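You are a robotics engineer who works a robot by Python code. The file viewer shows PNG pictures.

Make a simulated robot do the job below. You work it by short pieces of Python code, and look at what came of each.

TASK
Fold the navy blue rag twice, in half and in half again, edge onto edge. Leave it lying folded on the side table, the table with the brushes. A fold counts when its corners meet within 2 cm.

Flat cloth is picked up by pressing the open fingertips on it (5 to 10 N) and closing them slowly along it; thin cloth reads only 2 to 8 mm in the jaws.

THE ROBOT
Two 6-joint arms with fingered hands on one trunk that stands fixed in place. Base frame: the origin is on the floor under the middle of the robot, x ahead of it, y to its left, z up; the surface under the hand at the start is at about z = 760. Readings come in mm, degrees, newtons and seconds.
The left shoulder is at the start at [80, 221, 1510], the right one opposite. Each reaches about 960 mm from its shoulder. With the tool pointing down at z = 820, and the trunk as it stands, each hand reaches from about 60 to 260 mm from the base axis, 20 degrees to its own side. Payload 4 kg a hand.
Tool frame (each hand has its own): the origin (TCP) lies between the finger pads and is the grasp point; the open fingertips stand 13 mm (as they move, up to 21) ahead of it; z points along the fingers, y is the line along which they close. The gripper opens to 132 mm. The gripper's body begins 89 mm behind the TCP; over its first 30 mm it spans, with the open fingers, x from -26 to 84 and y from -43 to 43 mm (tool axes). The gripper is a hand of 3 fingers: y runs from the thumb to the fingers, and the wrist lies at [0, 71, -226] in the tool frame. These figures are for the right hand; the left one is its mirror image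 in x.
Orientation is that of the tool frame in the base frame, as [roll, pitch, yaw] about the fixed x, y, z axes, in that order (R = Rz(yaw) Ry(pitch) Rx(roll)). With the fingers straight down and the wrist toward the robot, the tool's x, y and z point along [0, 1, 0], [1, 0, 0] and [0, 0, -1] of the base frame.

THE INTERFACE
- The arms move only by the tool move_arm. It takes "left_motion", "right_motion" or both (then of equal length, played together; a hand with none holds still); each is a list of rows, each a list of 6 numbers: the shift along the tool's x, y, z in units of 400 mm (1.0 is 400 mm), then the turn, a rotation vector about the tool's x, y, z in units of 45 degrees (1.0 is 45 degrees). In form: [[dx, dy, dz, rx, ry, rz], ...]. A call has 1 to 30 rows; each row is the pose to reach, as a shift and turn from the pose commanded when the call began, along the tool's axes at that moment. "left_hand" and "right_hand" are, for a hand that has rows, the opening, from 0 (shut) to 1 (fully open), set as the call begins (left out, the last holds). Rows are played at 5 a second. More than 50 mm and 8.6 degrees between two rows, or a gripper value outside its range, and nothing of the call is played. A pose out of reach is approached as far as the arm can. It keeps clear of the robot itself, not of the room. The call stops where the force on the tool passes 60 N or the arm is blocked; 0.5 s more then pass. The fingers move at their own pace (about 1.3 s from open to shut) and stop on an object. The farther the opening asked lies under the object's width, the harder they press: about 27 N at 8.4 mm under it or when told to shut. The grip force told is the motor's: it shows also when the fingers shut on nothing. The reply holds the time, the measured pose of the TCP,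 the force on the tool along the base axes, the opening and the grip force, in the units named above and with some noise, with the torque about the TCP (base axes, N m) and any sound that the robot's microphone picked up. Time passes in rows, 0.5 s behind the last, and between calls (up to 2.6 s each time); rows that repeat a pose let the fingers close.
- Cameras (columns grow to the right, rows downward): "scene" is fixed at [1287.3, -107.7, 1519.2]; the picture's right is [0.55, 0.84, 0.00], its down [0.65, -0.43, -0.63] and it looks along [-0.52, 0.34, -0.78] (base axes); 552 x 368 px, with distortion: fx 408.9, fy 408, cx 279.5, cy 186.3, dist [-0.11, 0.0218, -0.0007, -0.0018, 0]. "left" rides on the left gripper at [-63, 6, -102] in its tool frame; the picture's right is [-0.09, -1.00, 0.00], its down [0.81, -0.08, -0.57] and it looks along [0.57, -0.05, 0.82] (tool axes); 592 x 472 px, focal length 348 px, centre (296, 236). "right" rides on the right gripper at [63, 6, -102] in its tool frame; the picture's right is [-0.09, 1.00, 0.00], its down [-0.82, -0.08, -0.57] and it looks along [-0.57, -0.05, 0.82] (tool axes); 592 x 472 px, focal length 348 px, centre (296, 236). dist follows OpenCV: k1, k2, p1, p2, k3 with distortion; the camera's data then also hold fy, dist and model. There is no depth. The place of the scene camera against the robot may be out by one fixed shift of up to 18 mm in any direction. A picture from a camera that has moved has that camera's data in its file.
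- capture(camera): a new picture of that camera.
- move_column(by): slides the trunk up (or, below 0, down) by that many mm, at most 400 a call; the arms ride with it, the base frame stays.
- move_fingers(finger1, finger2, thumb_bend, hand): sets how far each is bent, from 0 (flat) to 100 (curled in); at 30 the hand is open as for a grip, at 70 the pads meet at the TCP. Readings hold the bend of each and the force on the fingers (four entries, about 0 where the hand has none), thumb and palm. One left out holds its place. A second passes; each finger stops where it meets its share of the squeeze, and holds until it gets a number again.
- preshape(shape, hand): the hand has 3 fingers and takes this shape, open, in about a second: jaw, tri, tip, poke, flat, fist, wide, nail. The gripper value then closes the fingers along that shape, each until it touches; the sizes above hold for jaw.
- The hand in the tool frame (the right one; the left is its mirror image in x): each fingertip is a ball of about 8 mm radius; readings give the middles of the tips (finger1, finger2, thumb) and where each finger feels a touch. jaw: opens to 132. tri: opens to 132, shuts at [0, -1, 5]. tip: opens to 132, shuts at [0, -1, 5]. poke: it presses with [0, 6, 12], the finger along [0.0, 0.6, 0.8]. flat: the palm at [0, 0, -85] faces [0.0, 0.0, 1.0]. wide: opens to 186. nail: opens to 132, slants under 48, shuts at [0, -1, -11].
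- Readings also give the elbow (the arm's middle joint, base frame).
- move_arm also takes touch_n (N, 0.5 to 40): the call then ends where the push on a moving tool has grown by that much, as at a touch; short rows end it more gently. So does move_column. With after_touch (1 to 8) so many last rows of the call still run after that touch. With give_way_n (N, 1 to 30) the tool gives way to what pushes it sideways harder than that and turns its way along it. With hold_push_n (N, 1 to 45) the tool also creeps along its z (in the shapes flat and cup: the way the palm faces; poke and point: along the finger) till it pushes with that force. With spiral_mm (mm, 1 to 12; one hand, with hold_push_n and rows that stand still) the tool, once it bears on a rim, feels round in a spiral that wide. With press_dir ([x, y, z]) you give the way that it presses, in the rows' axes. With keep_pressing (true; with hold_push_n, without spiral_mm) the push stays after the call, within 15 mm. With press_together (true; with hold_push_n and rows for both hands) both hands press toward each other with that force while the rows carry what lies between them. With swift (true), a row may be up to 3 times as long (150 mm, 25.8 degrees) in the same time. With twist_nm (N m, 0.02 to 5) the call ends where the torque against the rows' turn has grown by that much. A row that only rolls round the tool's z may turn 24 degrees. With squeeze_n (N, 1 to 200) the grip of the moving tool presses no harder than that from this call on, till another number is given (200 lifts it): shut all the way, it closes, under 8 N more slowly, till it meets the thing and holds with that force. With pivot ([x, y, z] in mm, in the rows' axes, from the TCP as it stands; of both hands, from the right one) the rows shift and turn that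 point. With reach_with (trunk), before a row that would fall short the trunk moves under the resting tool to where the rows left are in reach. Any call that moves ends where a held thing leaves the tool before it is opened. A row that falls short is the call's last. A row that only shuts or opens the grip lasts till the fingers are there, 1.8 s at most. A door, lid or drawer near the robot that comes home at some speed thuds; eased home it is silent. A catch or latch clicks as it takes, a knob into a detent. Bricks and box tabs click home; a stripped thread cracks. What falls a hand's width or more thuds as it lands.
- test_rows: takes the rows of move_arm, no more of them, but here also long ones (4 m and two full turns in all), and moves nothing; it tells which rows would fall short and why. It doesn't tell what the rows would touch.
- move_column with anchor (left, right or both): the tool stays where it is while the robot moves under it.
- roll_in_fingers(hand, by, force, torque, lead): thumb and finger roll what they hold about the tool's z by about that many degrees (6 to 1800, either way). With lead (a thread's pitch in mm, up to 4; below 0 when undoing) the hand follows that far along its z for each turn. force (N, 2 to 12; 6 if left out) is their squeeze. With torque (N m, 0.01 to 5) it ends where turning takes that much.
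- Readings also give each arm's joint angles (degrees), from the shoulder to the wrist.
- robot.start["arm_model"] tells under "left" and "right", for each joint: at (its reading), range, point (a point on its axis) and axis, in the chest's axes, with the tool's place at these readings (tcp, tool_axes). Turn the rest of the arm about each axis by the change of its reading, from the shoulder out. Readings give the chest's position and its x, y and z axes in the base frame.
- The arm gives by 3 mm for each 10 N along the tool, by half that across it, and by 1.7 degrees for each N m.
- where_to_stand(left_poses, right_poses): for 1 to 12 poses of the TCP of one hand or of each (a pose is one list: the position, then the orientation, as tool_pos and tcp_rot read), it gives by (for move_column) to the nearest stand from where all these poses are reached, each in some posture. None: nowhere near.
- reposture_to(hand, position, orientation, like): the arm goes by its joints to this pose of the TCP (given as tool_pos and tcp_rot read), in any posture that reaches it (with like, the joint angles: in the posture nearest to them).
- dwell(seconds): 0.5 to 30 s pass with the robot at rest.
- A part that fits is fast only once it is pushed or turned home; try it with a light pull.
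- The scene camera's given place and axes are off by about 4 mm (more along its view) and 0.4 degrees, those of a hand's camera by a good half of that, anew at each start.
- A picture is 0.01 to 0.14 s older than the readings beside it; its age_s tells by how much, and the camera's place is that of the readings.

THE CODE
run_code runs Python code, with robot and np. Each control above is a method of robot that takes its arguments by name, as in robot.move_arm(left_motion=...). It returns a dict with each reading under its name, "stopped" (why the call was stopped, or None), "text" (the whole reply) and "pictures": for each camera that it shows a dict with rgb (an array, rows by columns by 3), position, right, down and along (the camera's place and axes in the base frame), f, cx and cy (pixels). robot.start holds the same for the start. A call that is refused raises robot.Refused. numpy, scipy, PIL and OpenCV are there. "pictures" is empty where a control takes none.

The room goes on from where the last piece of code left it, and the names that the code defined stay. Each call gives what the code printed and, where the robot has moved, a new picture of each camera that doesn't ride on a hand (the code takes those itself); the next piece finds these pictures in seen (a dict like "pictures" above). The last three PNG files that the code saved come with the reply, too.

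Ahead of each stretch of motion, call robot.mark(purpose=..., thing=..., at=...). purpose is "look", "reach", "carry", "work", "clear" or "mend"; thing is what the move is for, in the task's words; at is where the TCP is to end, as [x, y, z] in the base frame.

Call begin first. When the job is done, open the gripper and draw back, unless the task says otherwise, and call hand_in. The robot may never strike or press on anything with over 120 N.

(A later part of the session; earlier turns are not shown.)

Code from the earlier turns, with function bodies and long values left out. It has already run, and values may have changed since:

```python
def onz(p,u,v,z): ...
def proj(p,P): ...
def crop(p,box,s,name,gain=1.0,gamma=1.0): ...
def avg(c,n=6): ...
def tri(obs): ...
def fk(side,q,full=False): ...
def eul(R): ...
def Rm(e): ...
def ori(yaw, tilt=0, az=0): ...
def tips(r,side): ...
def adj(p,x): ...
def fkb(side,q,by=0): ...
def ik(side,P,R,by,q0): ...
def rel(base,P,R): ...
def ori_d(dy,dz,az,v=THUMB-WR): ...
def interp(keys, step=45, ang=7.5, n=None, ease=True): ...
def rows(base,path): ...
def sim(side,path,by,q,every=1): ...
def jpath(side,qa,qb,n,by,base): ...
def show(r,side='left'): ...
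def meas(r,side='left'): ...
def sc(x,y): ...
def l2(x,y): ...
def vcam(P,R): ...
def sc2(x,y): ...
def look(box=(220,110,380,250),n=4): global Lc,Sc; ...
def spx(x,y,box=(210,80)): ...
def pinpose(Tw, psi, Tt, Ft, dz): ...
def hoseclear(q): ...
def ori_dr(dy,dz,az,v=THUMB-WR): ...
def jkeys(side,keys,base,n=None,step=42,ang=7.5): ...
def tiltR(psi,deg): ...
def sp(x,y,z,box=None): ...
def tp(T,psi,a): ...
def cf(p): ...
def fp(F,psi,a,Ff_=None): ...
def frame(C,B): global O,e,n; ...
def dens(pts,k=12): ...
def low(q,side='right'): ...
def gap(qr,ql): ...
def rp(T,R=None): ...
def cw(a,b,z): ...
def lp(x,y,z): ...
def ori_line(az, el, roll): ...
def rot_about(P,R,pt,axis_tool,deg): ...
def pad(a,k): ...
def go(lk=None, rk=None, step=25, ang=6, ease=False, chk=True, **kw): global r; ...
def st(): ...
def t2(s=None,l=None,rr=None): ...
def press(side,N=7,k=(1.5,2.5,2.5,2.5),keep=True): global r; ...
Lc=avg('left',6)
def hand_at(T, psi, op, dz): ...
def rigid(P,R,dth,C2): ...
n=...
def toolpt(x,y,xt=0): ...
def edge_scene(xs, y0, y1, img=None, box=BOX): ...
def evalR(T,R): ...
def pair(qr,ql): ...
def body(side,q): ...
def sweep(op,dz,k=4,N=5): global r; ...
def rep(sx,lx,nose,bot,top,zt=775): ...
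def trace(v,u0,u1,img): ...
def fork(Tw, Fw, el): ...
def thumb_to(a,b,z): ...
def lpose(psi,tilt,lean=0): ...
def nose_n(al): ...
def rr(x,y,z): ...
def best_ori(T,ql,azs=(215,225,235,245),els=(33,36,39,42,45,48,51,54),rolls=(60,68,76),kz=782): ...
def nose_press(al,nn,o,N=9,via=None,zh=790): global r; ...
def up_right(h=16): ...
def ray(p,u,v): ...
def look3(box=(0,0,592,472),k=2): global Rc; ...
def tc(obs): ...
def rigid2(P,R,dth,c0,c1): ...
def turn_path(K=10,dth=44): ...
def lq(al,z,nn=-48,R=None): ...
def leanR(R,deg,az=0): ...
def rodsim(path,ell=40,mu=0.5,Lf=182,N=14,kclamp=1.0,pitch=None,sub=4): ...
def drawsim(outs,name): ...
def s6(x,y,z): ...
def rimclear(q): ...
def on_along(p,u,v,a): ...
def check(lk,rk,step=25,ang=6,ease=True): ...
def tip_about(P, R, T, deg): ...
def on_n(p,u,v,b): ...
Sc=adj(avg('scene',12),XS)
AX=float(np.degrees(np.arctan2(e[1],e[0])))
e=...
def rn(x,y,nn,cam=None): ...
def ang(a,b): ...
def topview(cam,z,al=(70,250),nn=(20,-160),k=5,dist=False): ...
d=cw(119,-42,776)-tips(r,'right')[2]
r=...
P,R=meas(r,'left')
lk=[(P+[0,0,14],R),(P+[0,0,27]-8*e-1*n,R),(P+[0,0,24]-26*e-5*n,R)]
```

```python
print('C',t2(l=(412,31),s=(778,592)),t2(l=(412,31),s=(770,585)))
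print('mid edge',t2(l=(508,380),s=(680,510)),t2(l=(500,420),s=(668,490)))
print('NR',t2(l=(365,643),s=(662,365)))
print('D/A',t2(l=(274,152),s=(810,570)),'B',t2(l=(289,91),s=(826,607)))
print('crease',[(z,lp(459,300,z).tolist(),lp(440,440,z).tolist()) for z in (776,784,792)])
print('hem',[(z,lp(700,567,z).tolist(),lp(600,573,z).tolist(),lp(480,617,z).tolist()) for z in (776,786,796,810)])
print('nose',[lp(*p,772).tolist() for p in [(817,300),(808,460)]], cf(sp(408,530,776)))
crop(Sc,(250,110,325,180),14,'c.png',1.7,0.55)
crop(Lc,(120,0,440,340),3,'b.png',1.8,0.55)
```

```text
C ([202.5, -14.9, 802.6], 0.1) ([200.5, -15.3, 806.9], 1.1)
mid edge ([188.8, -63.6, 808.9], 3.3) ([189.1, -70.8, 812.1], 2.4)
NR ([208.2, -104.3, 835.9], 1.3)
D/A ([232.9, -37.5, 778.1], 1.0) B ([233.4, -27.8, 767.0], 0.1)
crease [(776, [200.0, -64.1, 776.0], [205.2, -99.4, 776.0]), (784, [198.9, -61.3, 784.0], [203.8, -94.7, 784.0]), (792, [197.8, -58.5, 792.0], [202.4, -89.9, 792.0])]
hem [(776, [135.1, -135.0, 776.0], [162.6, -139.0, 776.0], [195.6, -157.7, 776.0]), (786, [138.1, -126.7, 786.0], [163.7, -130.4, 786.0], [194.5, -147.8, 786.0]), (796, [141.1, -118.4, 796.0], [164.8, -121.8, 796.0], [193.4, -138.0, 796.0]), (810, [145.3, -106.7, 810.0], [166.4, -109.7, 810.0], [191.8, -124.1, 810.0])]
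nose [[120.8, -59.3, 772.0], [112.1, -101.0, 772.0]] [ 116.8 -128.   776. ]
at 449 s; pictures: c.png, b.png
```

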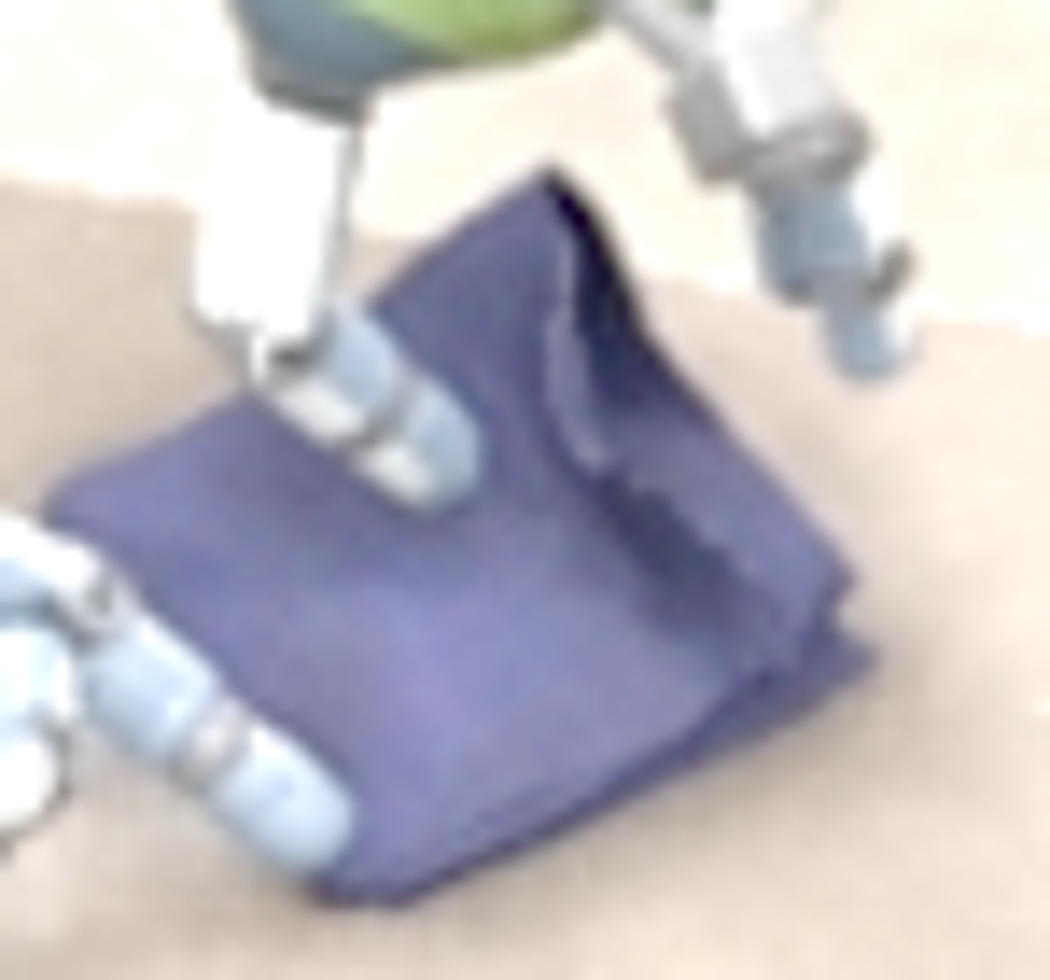

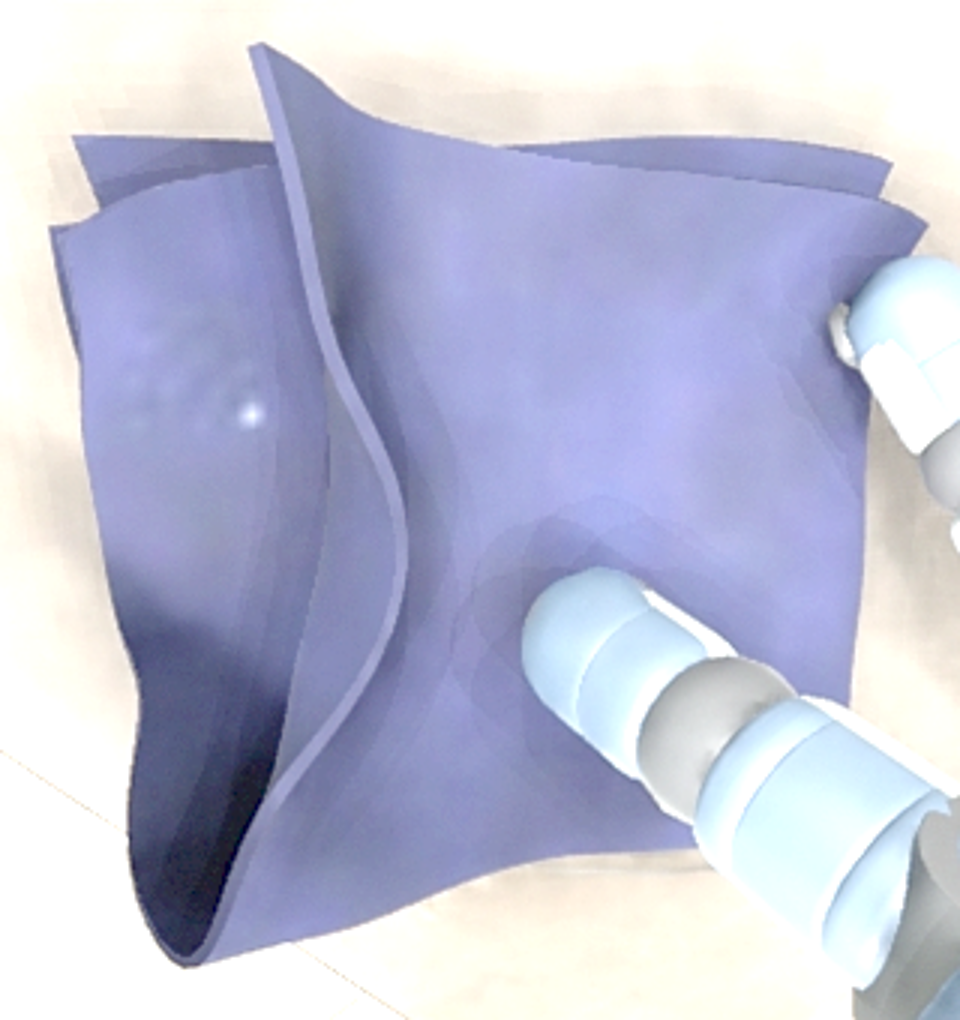

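```python
P,R=meas(r,'left'); print(cf(P))
RS=leanR(ori(AX),2,0)
lk=[(cw(165,-70,838),RS),(cw(158,-70,834),RS),(cw(160,-69.5,816),RS),(cw(166,-69,804),RS)]
robot.mark(purpose="mend",thing="navy blue rag",at=[float(v) for v in cw(202,-68,784)])
go(lk=lk,step=7,ease=True,left_hand=0.02,squeeze_n=20)
print(r['left_grip_width'],r['left_fingertips'])
look3()
```

```text
[171.9 -70.6 819.5]
rows 11 err 0.0 gap 28.0 hose 82.0 low 917.0
t 451.8 None L [[203.5, -55.7, 798.8], [199.8, -79.9, 797.9], [155.0, -67.7, 799.1]] [0.0, 0.6, 0.7] R thumb [119.6, -40.2, 771.9] [-0.7, -1.6, 10.2]
29.9 [[-12.1, 38.4, 5.3], [12.2, 34.7, 5.2], [0.0, -10.1, 4.4]]
at 454 s; pictures: scene, b.png, c.png, a.png
```

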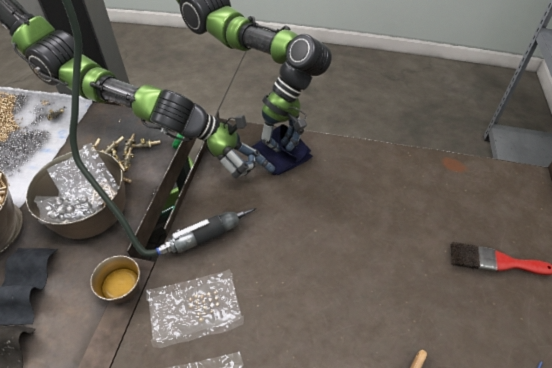

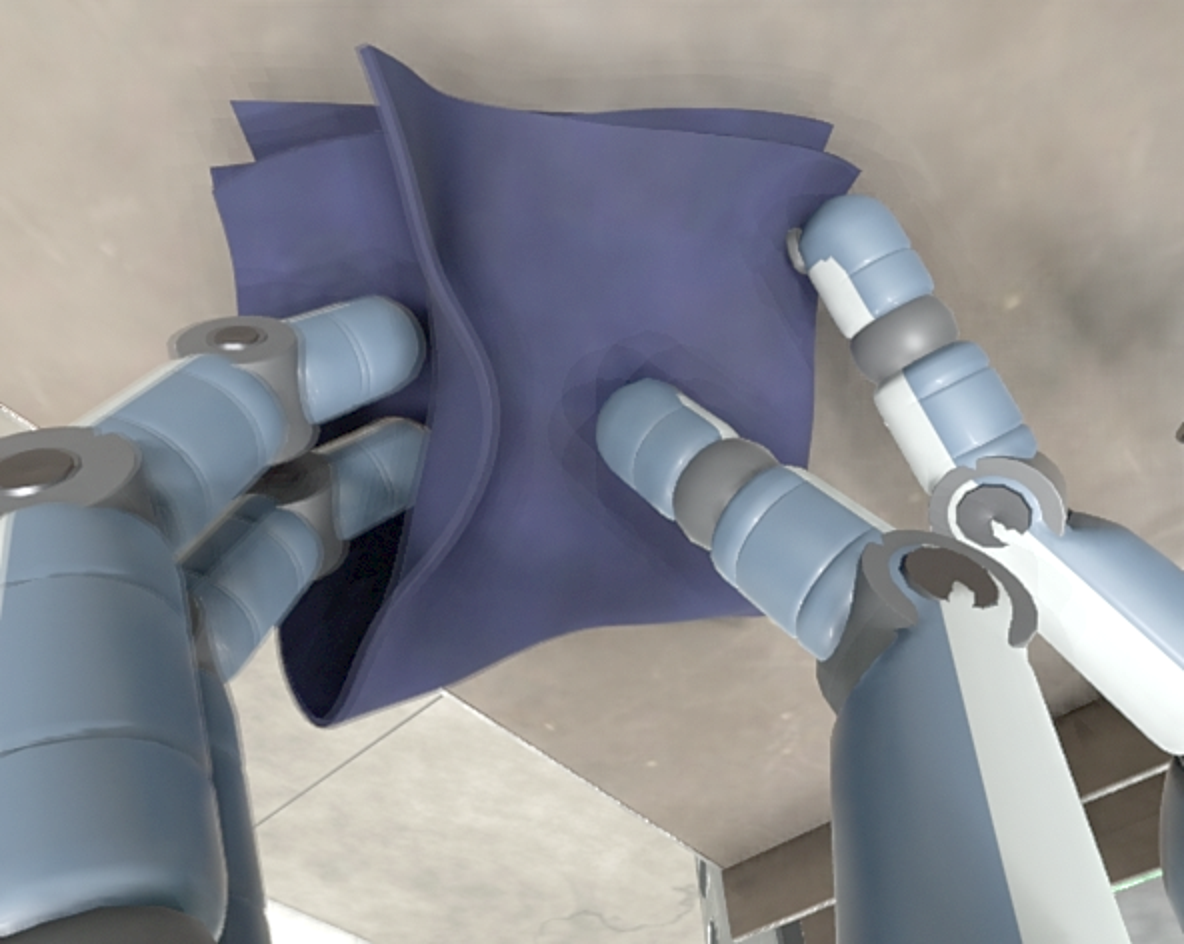

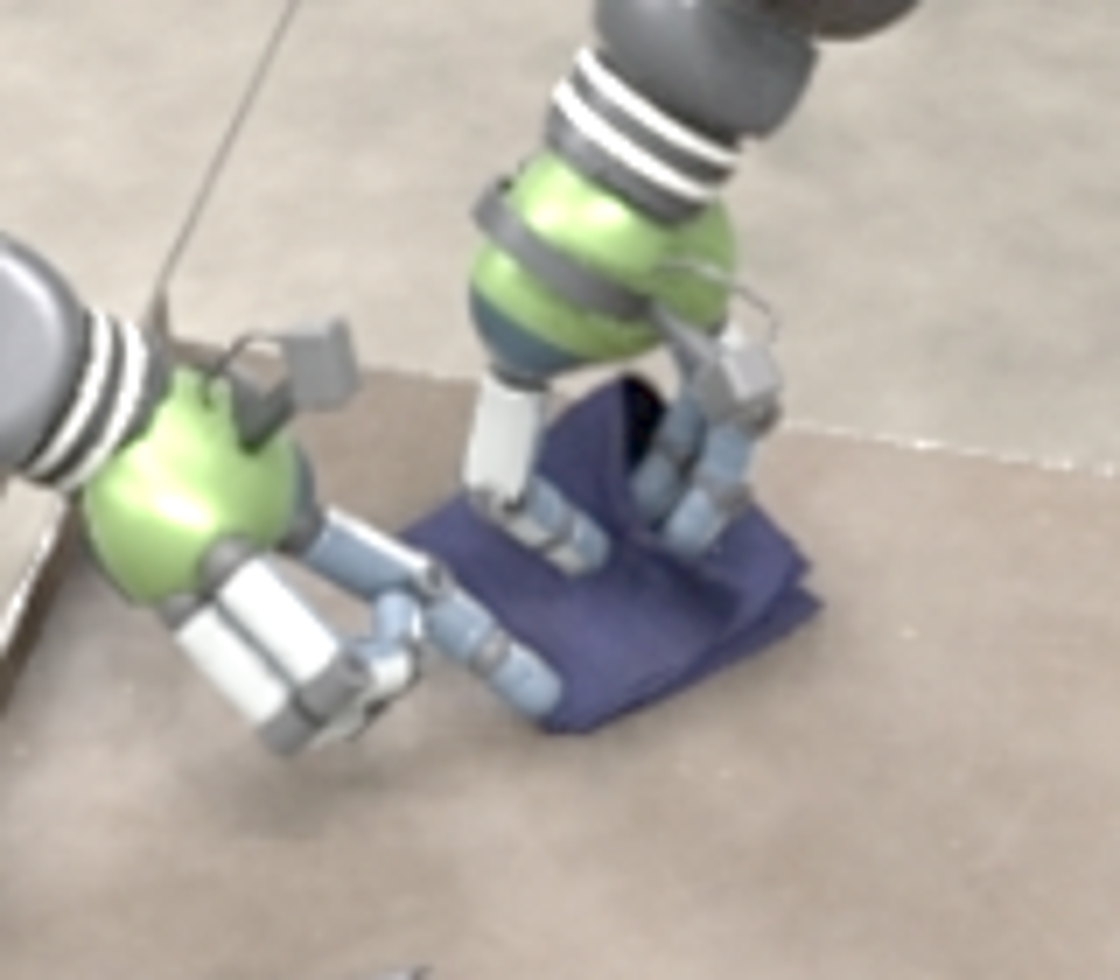

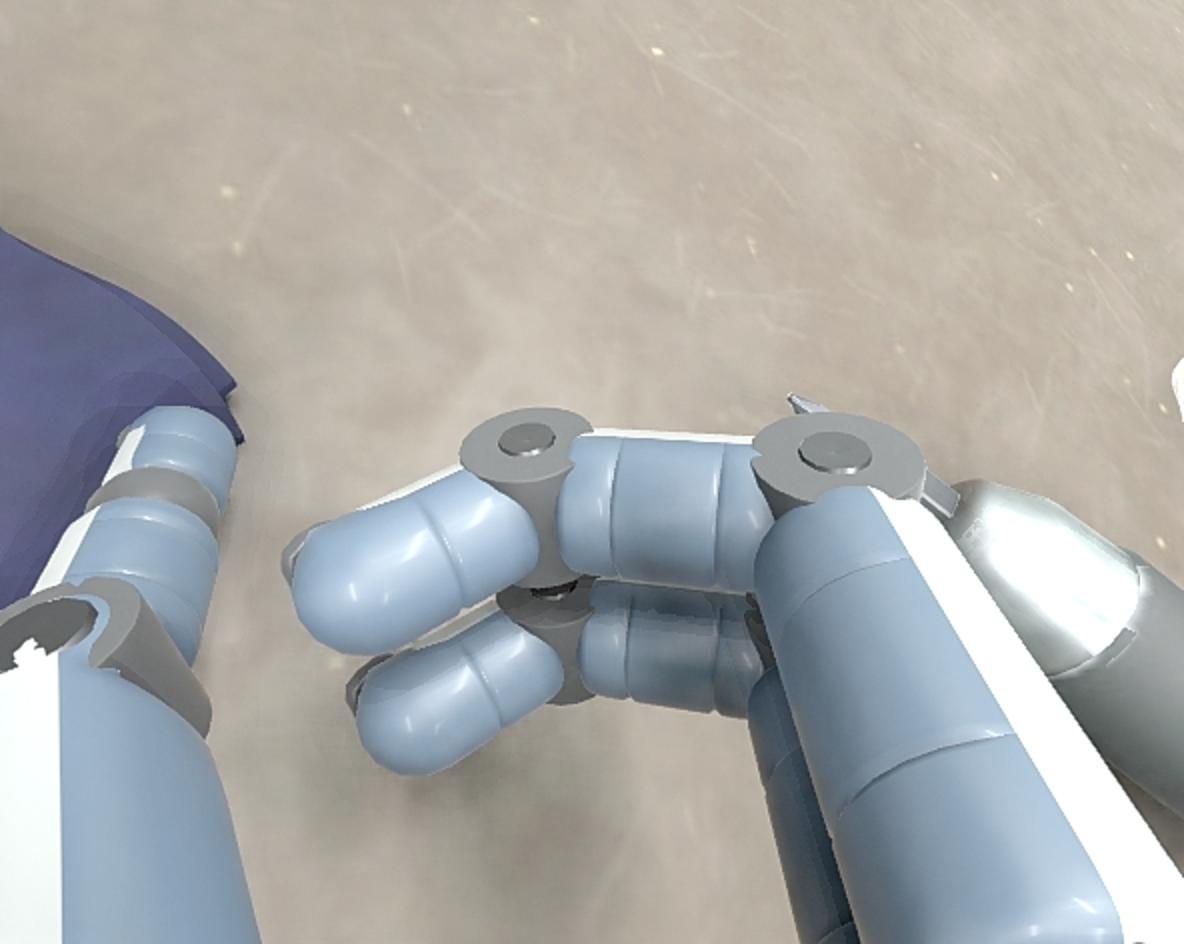

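```python
look3()
```

```text
at 454 s; pictures: b.png, c.png, a.png
```

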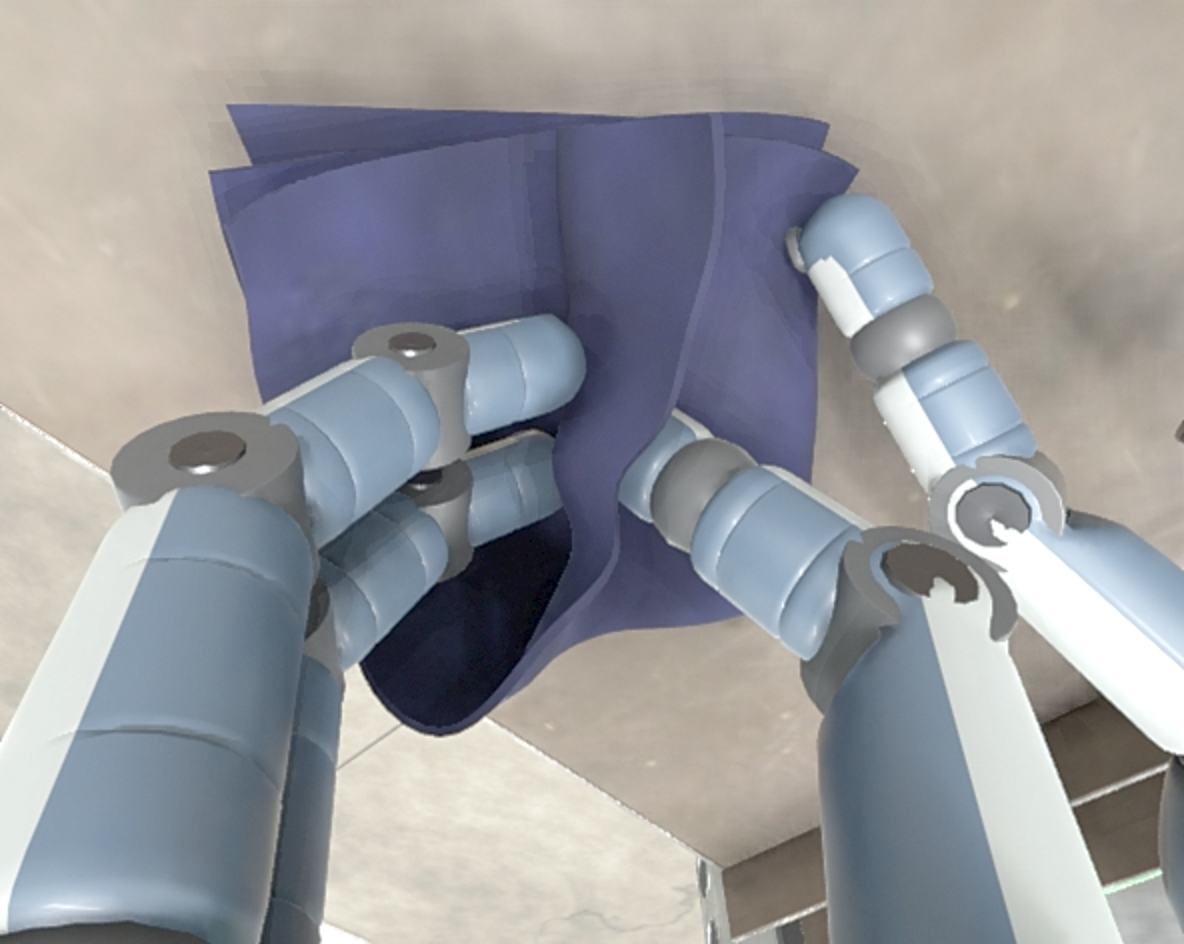

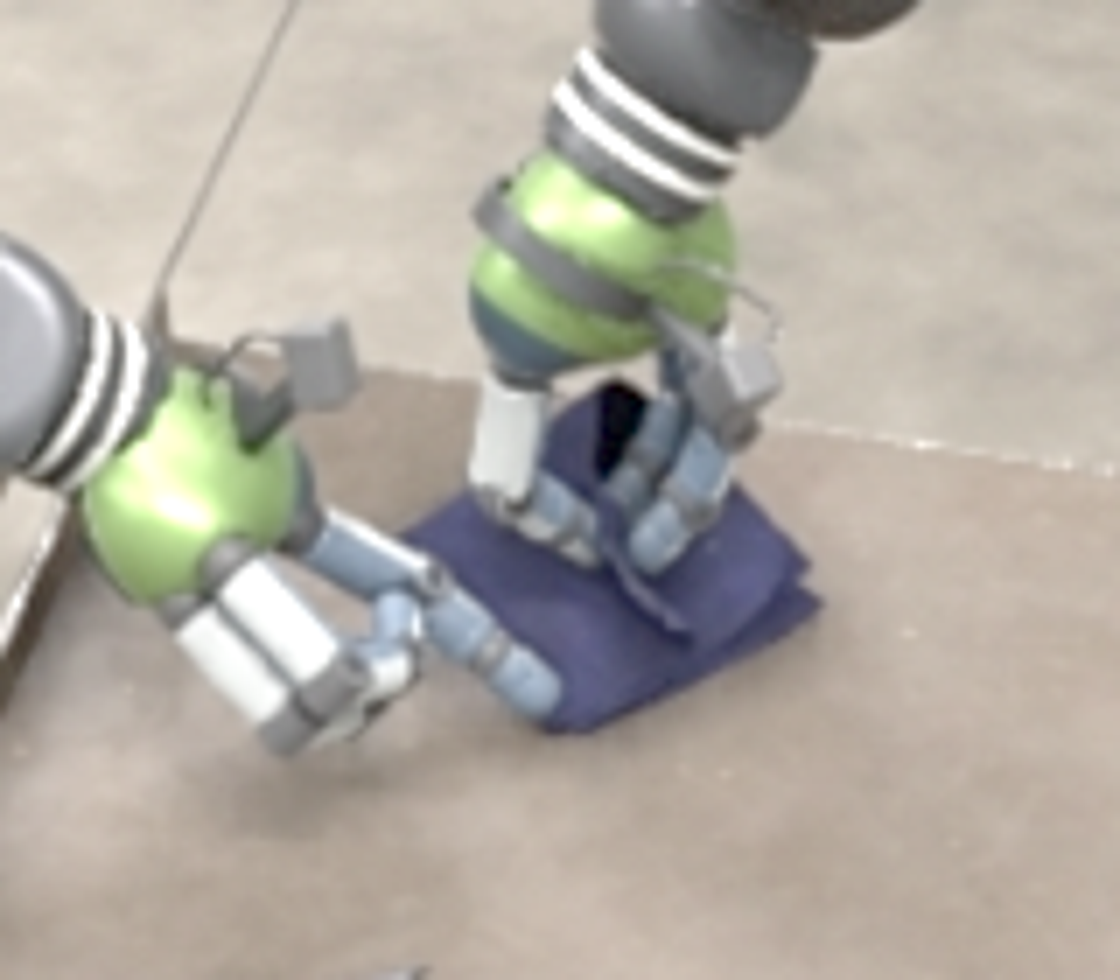

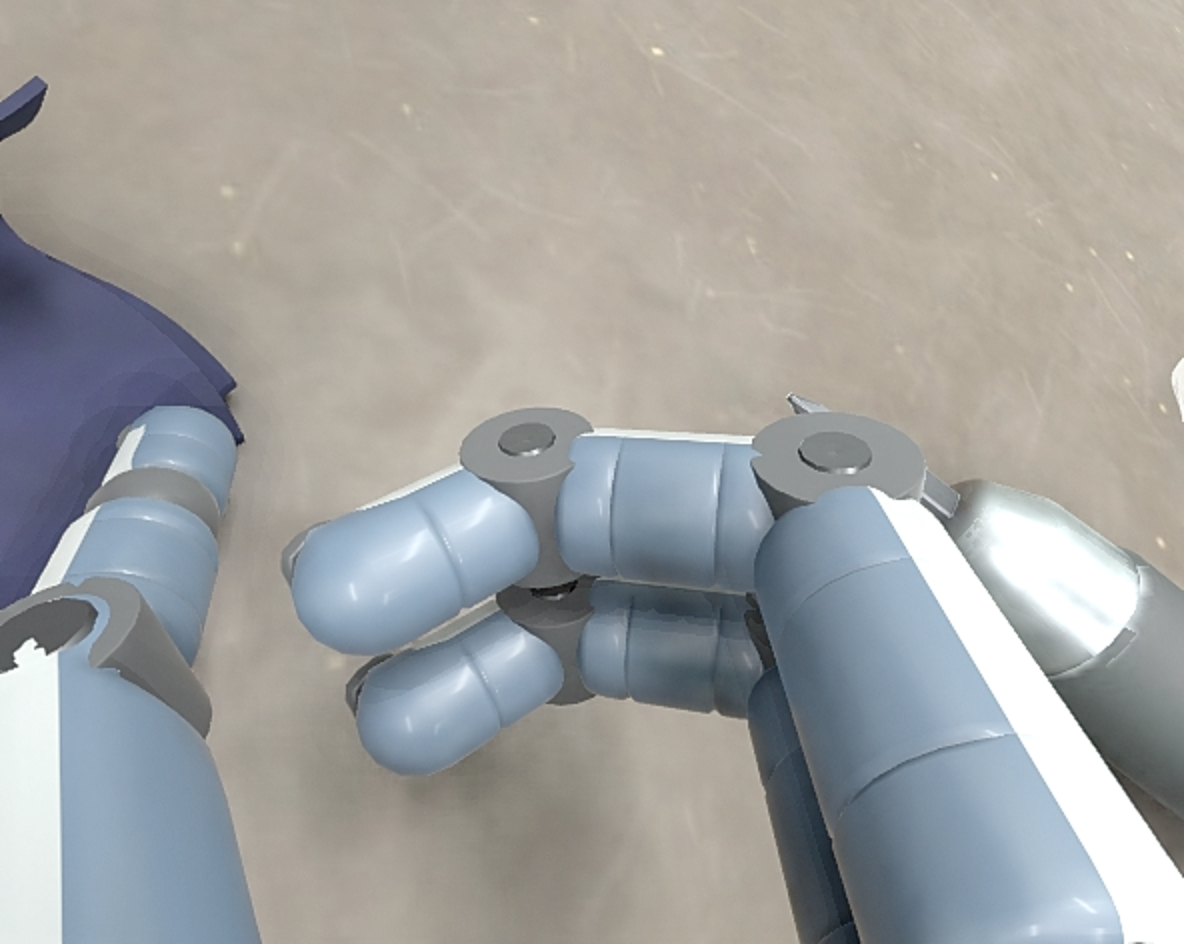

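```python
r=robot.dwell(seconds=0.5); st(); print(r['left_grip_width'],r['left_finger_force'],r['left_fingertips'])
robot.mark(purpose="mend",thing="navy blue rag",at=[float(v) for v in cw(229,-67,784)])
go(lk=[(cw(182,-68.5,804),RS),(cw(199,-68,802),RS)],step=8,ease=True)
P,R=meas(r,'left')
path=[(P+s*e,R) for s in (3,6,9,11,11)]
r=robot.move_arm(left_motion=rows((P,R),path),left_hand=24/132,squeeze_n=200); st(); print(r['left_grip_width'])
look3()
```

```text
t 454.6 None L [[175.2, -55.9, 800.1], [173.1, -79.6, 798.3], [159.4, -67.7, 800.8]] [0.0, 0.3, -0.8] R thumb [119.6, -40.1, 771.8] [-1.3, -1.4, 9.9]
2.6 2.1 [[-11.9, 10.2, 3.9], [11.8, 8.1, 4.7], [-0.2, -5.6, 2.7]]
rows 7 err 0.0 gap 33.0 hose 82.0 low 917.0
t 456.6 None L [[208.6, -56.8, 797.5], [207.9, -81.5, 797.1], [191.0, -69.4, 799.3]] [0.9, -0.6, -0.8] R thumb [120.1, -40.1, 771.9] [-0.4, -0.3, 9.6]
t 457.7 None L [[229.8, -57.2, 797.4], [230.3, -81.3, 798.2], [189.3, -69.1, 798.4]] [-0.2, -1.1, -0.1] R thumb [120.0, -40.1, 771.8] [-0.1, -0.5, 9.5]
23.0
at 458 s; pictures: scene, b.png, c.png, a.png
```

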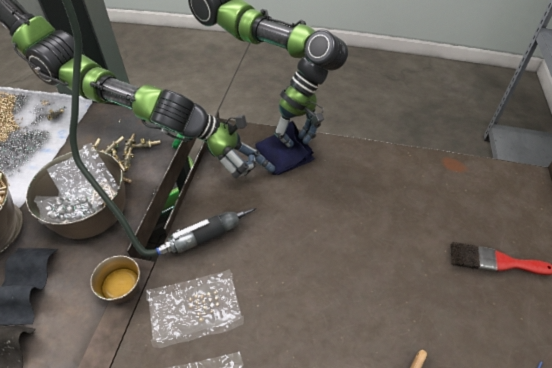

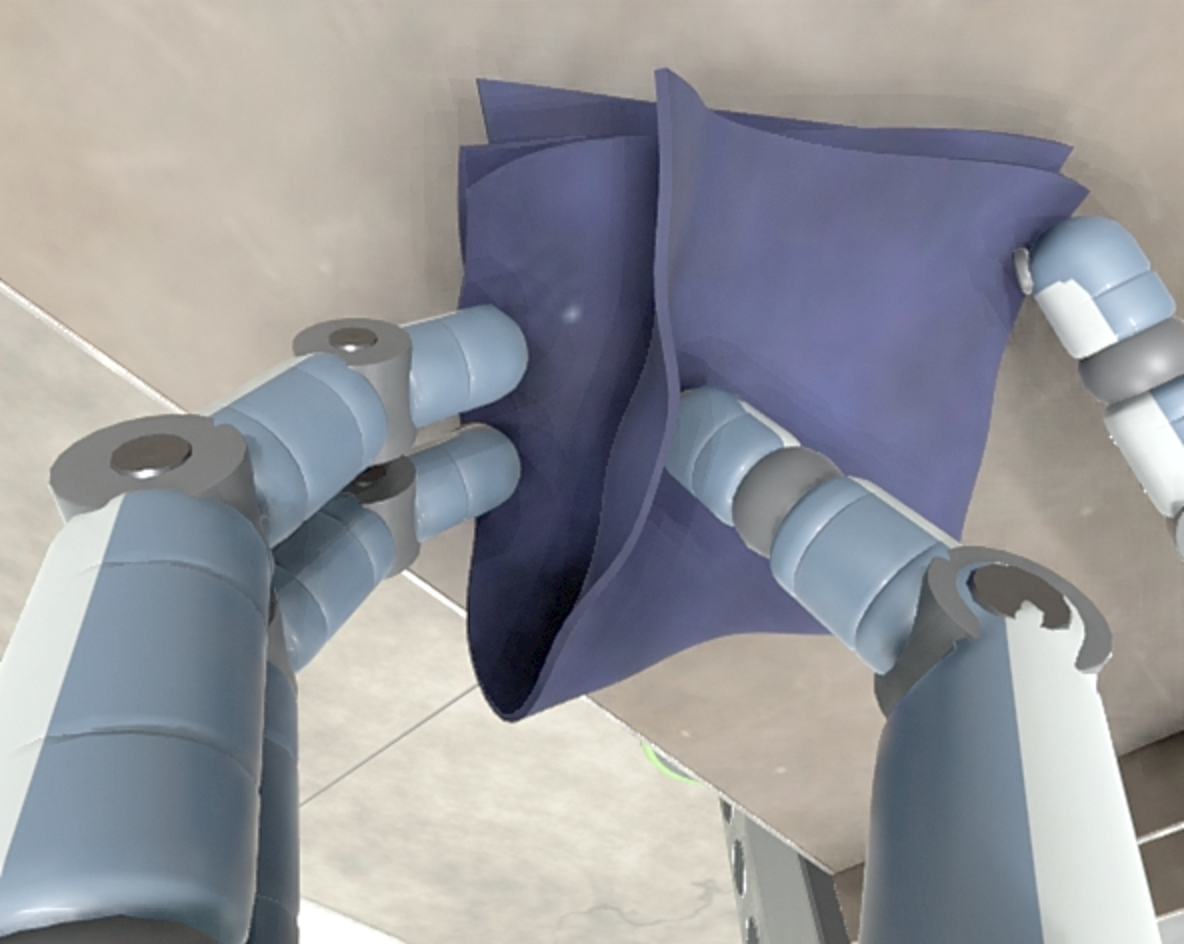

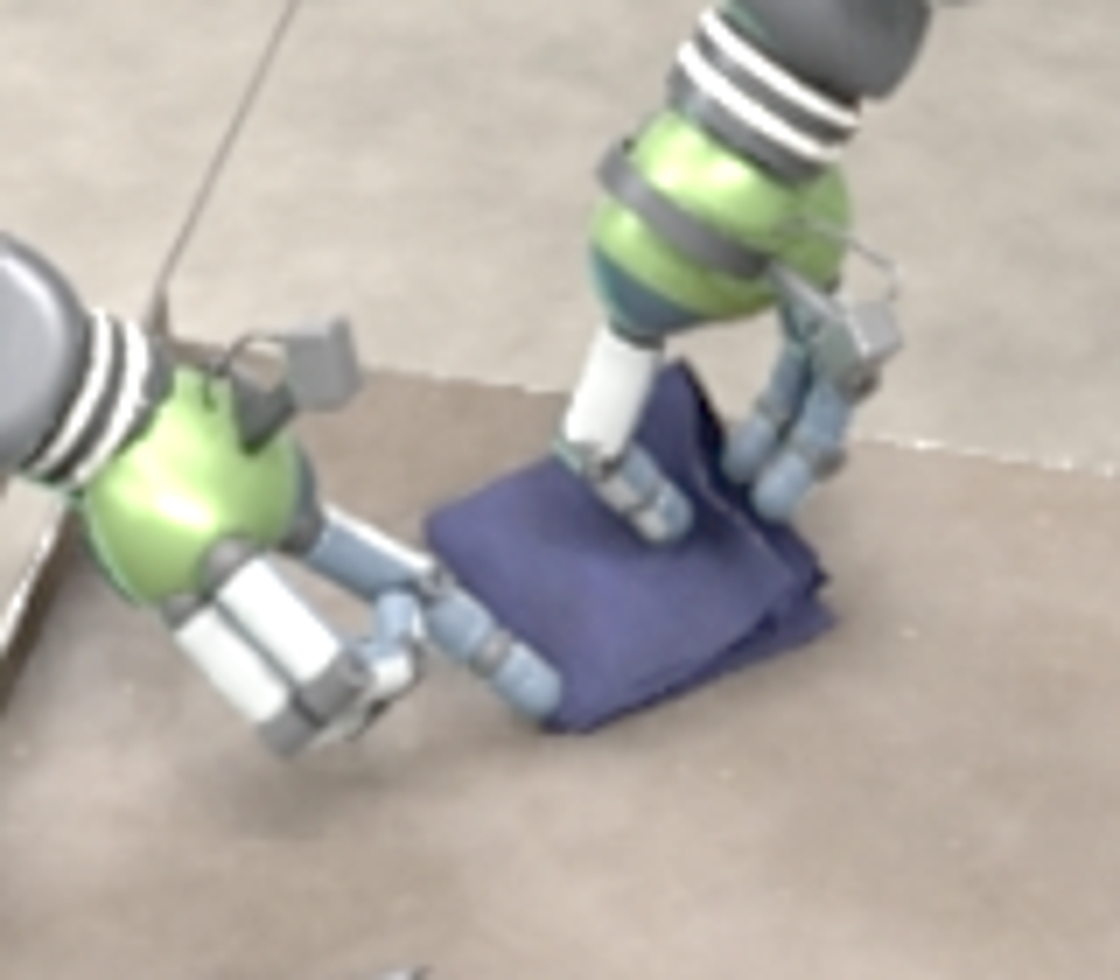

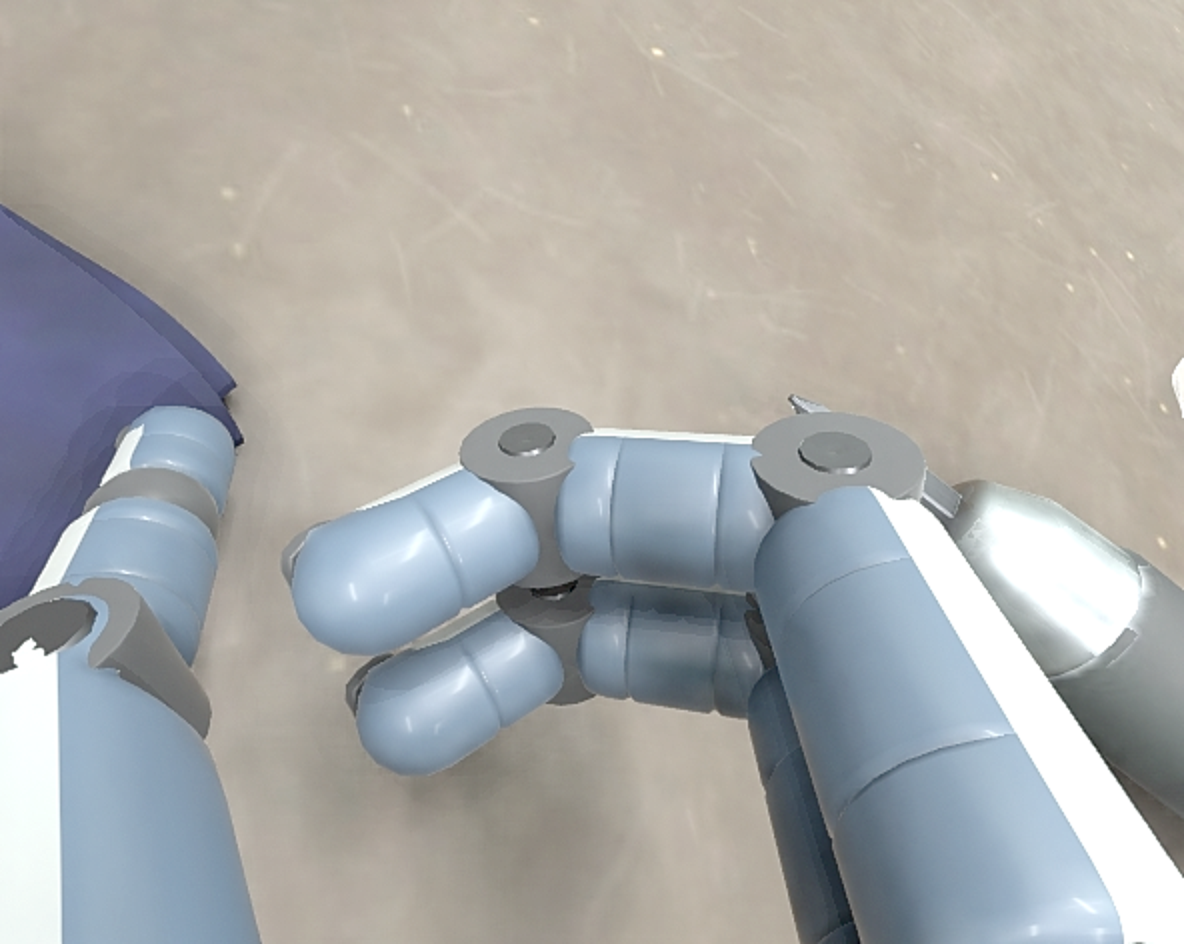

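```python
print('nose',[lp(*p,772).tolist() for p in [(1005,345),(985,440),(963,538)]], cf(sp(424,530,776)))
print('B',t2(l=(477,79),s=(836,621)),'A',t2(l=(459,146),s=(828,580)))
print('crease',[(z,lp(635,400,z).tolist(),lp(600,510,z).tolist()) for z in (778,786)])
LH=20
P,R=meas(r,'right')
Rg=ori_line(232,40,95)
rk=[(P+[0,0,14],R),rp(cw(122,-50,798),Rg),rp(cw(131,-66,797),Rg),rp(cw(132,-67,784),Rg)]
robot.mark(purpose="work",thing="navy blue rag",at=[float(v) for v in rp(cw(132,-67,777),Rg)[0]])
if go(rk=rk,step=10,ease=True):
    P,R=meas(r,'right'); d=cw(132,-67,778)-tips(r,'right')[2]
    r=robot.move_arm(right_motion=rows((P,R),[(P+d*0.6,R)]+[(P+d,R)]*4),hold_push_n=10,press_dir=(R.T@np.array([0,0,-1.])).tolist(),keep_pressing=True); st()
look3()
```

```text
nose [[126.0, -57.3, 772.0], [121.1, -79.5, 772.0], [115.3, -106.8, 772.0]] [ 121.8 -125.2  776. ]
B ([234.1, -20.6, 766.0], 0.9) A ([235.5, -29.7, 778.1], 0.8)
crease [(778, [200.6, -74.0, 778.0], [205.0, -102.5, 778.0]), (786, [201.5, -69.9, 786.0], [205.6, -96.7, 786.0])]
rows 9 err 0.0 gap 38.0 hose 79.0 low 903.0
t 460.0 None L [[230.0, -56.8, 796.9], [230.5, -80.9, 797.7], [189.5, -68.7, 797.9]] [1.0, -0.7, -1.0] R thumb [132.1, -68.1, 777.8] [-0.4, -0.3, 1.5]
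t 461.1 None L [[229.8, -57.2, 797.3], [230.3, -81.3, 798.0], [189.3, -69.1, 798.2]] [-0.1, -0.1, -0.3] R thumb [131.1, -67.0, 775.8] [-1.2, -0.3, 7.9]
at 461 s; pictures: scene, b.png, c.png, a.png
```

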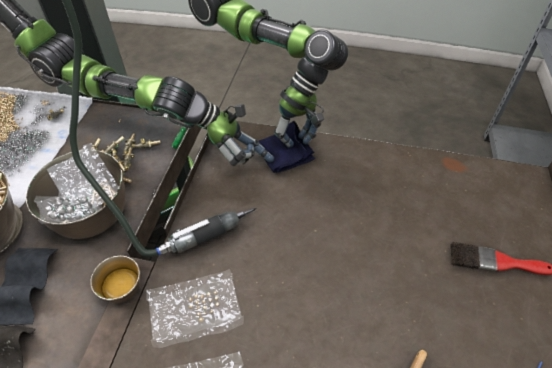

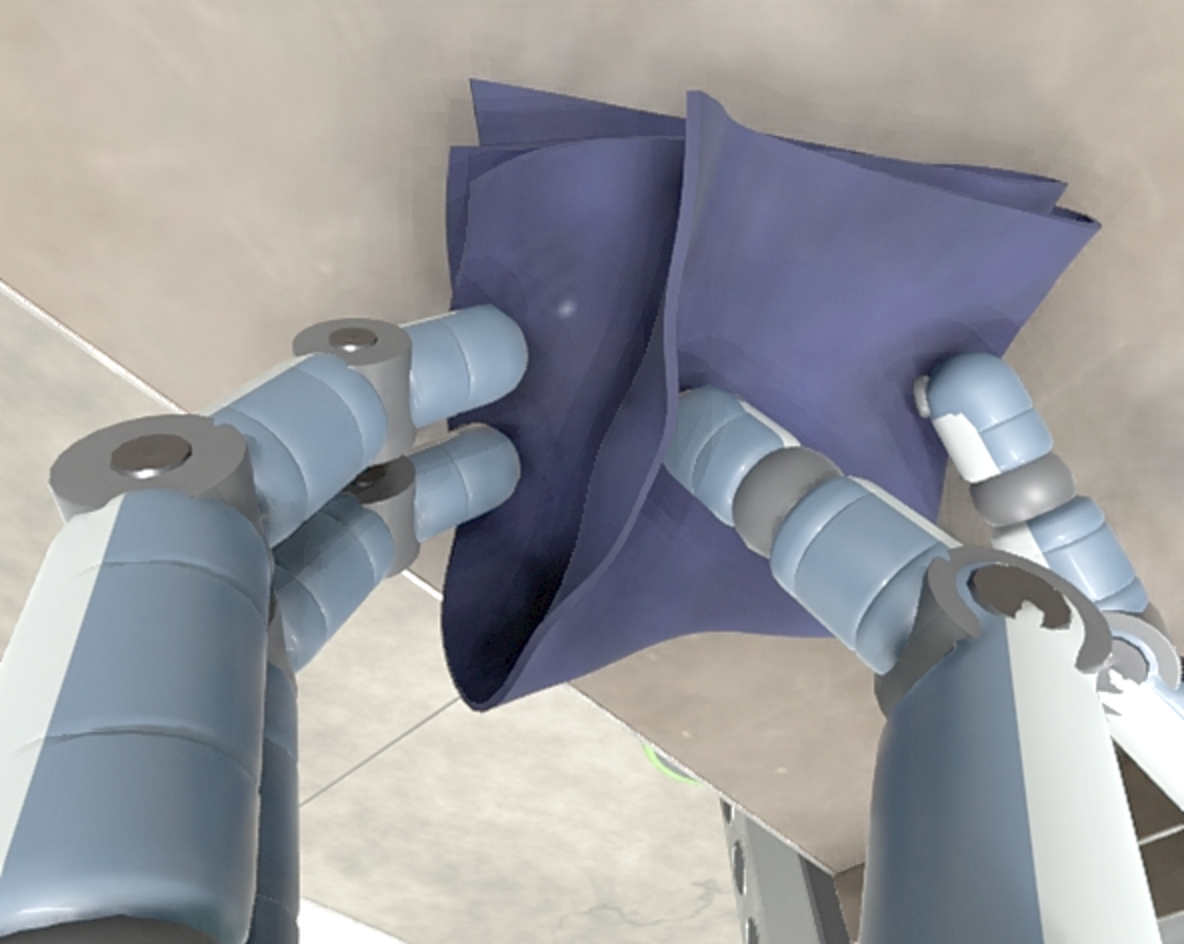

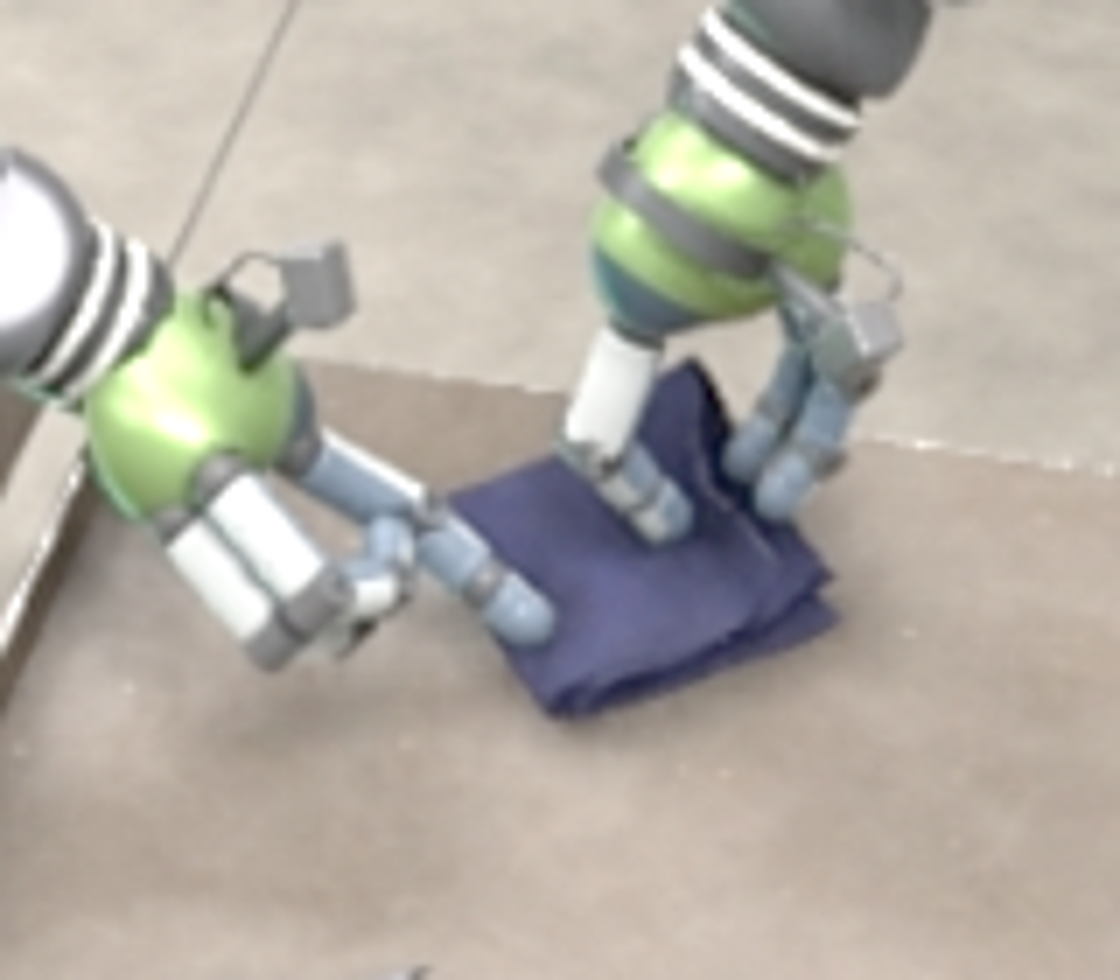

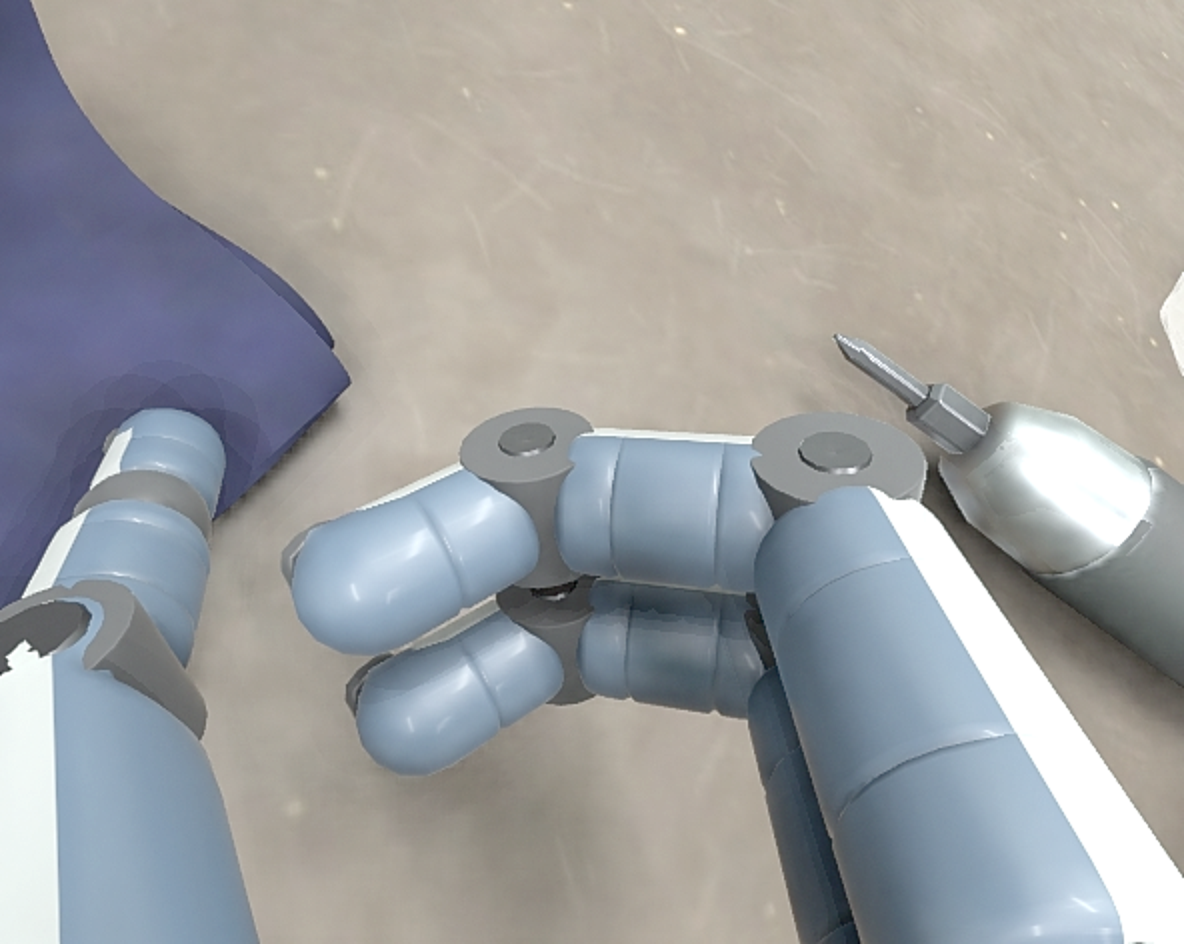

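```python
P,R=meas(r,'left'); T=tips(r,'left')[2]
def lt(al,nn,z): return (P+cw(al,nn,z)-T,R)
lk=[lt(202,-68,800),lt(212,-67.5,795),lt(216,-67.5,783)]
robot.mark(purpose="mend",thing="navy blue rag",at=[float(v) for v in lt(216,-67.5,778)[0]])
go(lk=lk,step=6,ease=True)
look3()
```

```text
rows 9 err 0.0 gap 46.0 hose 110.0 low 900.0
t 463.3 None L [[256.4, -55.8, 780.8], [256.9, -79.9, 781.6], [215.9, -67.7, 781.8]] [-0.2, 0.3, -0.2] R thumb [131.8, -67.9, 777.1] [-1.0, -0.2, 10.3]
at 463 s; pictures: scene, b.png, c.png, a.png
```

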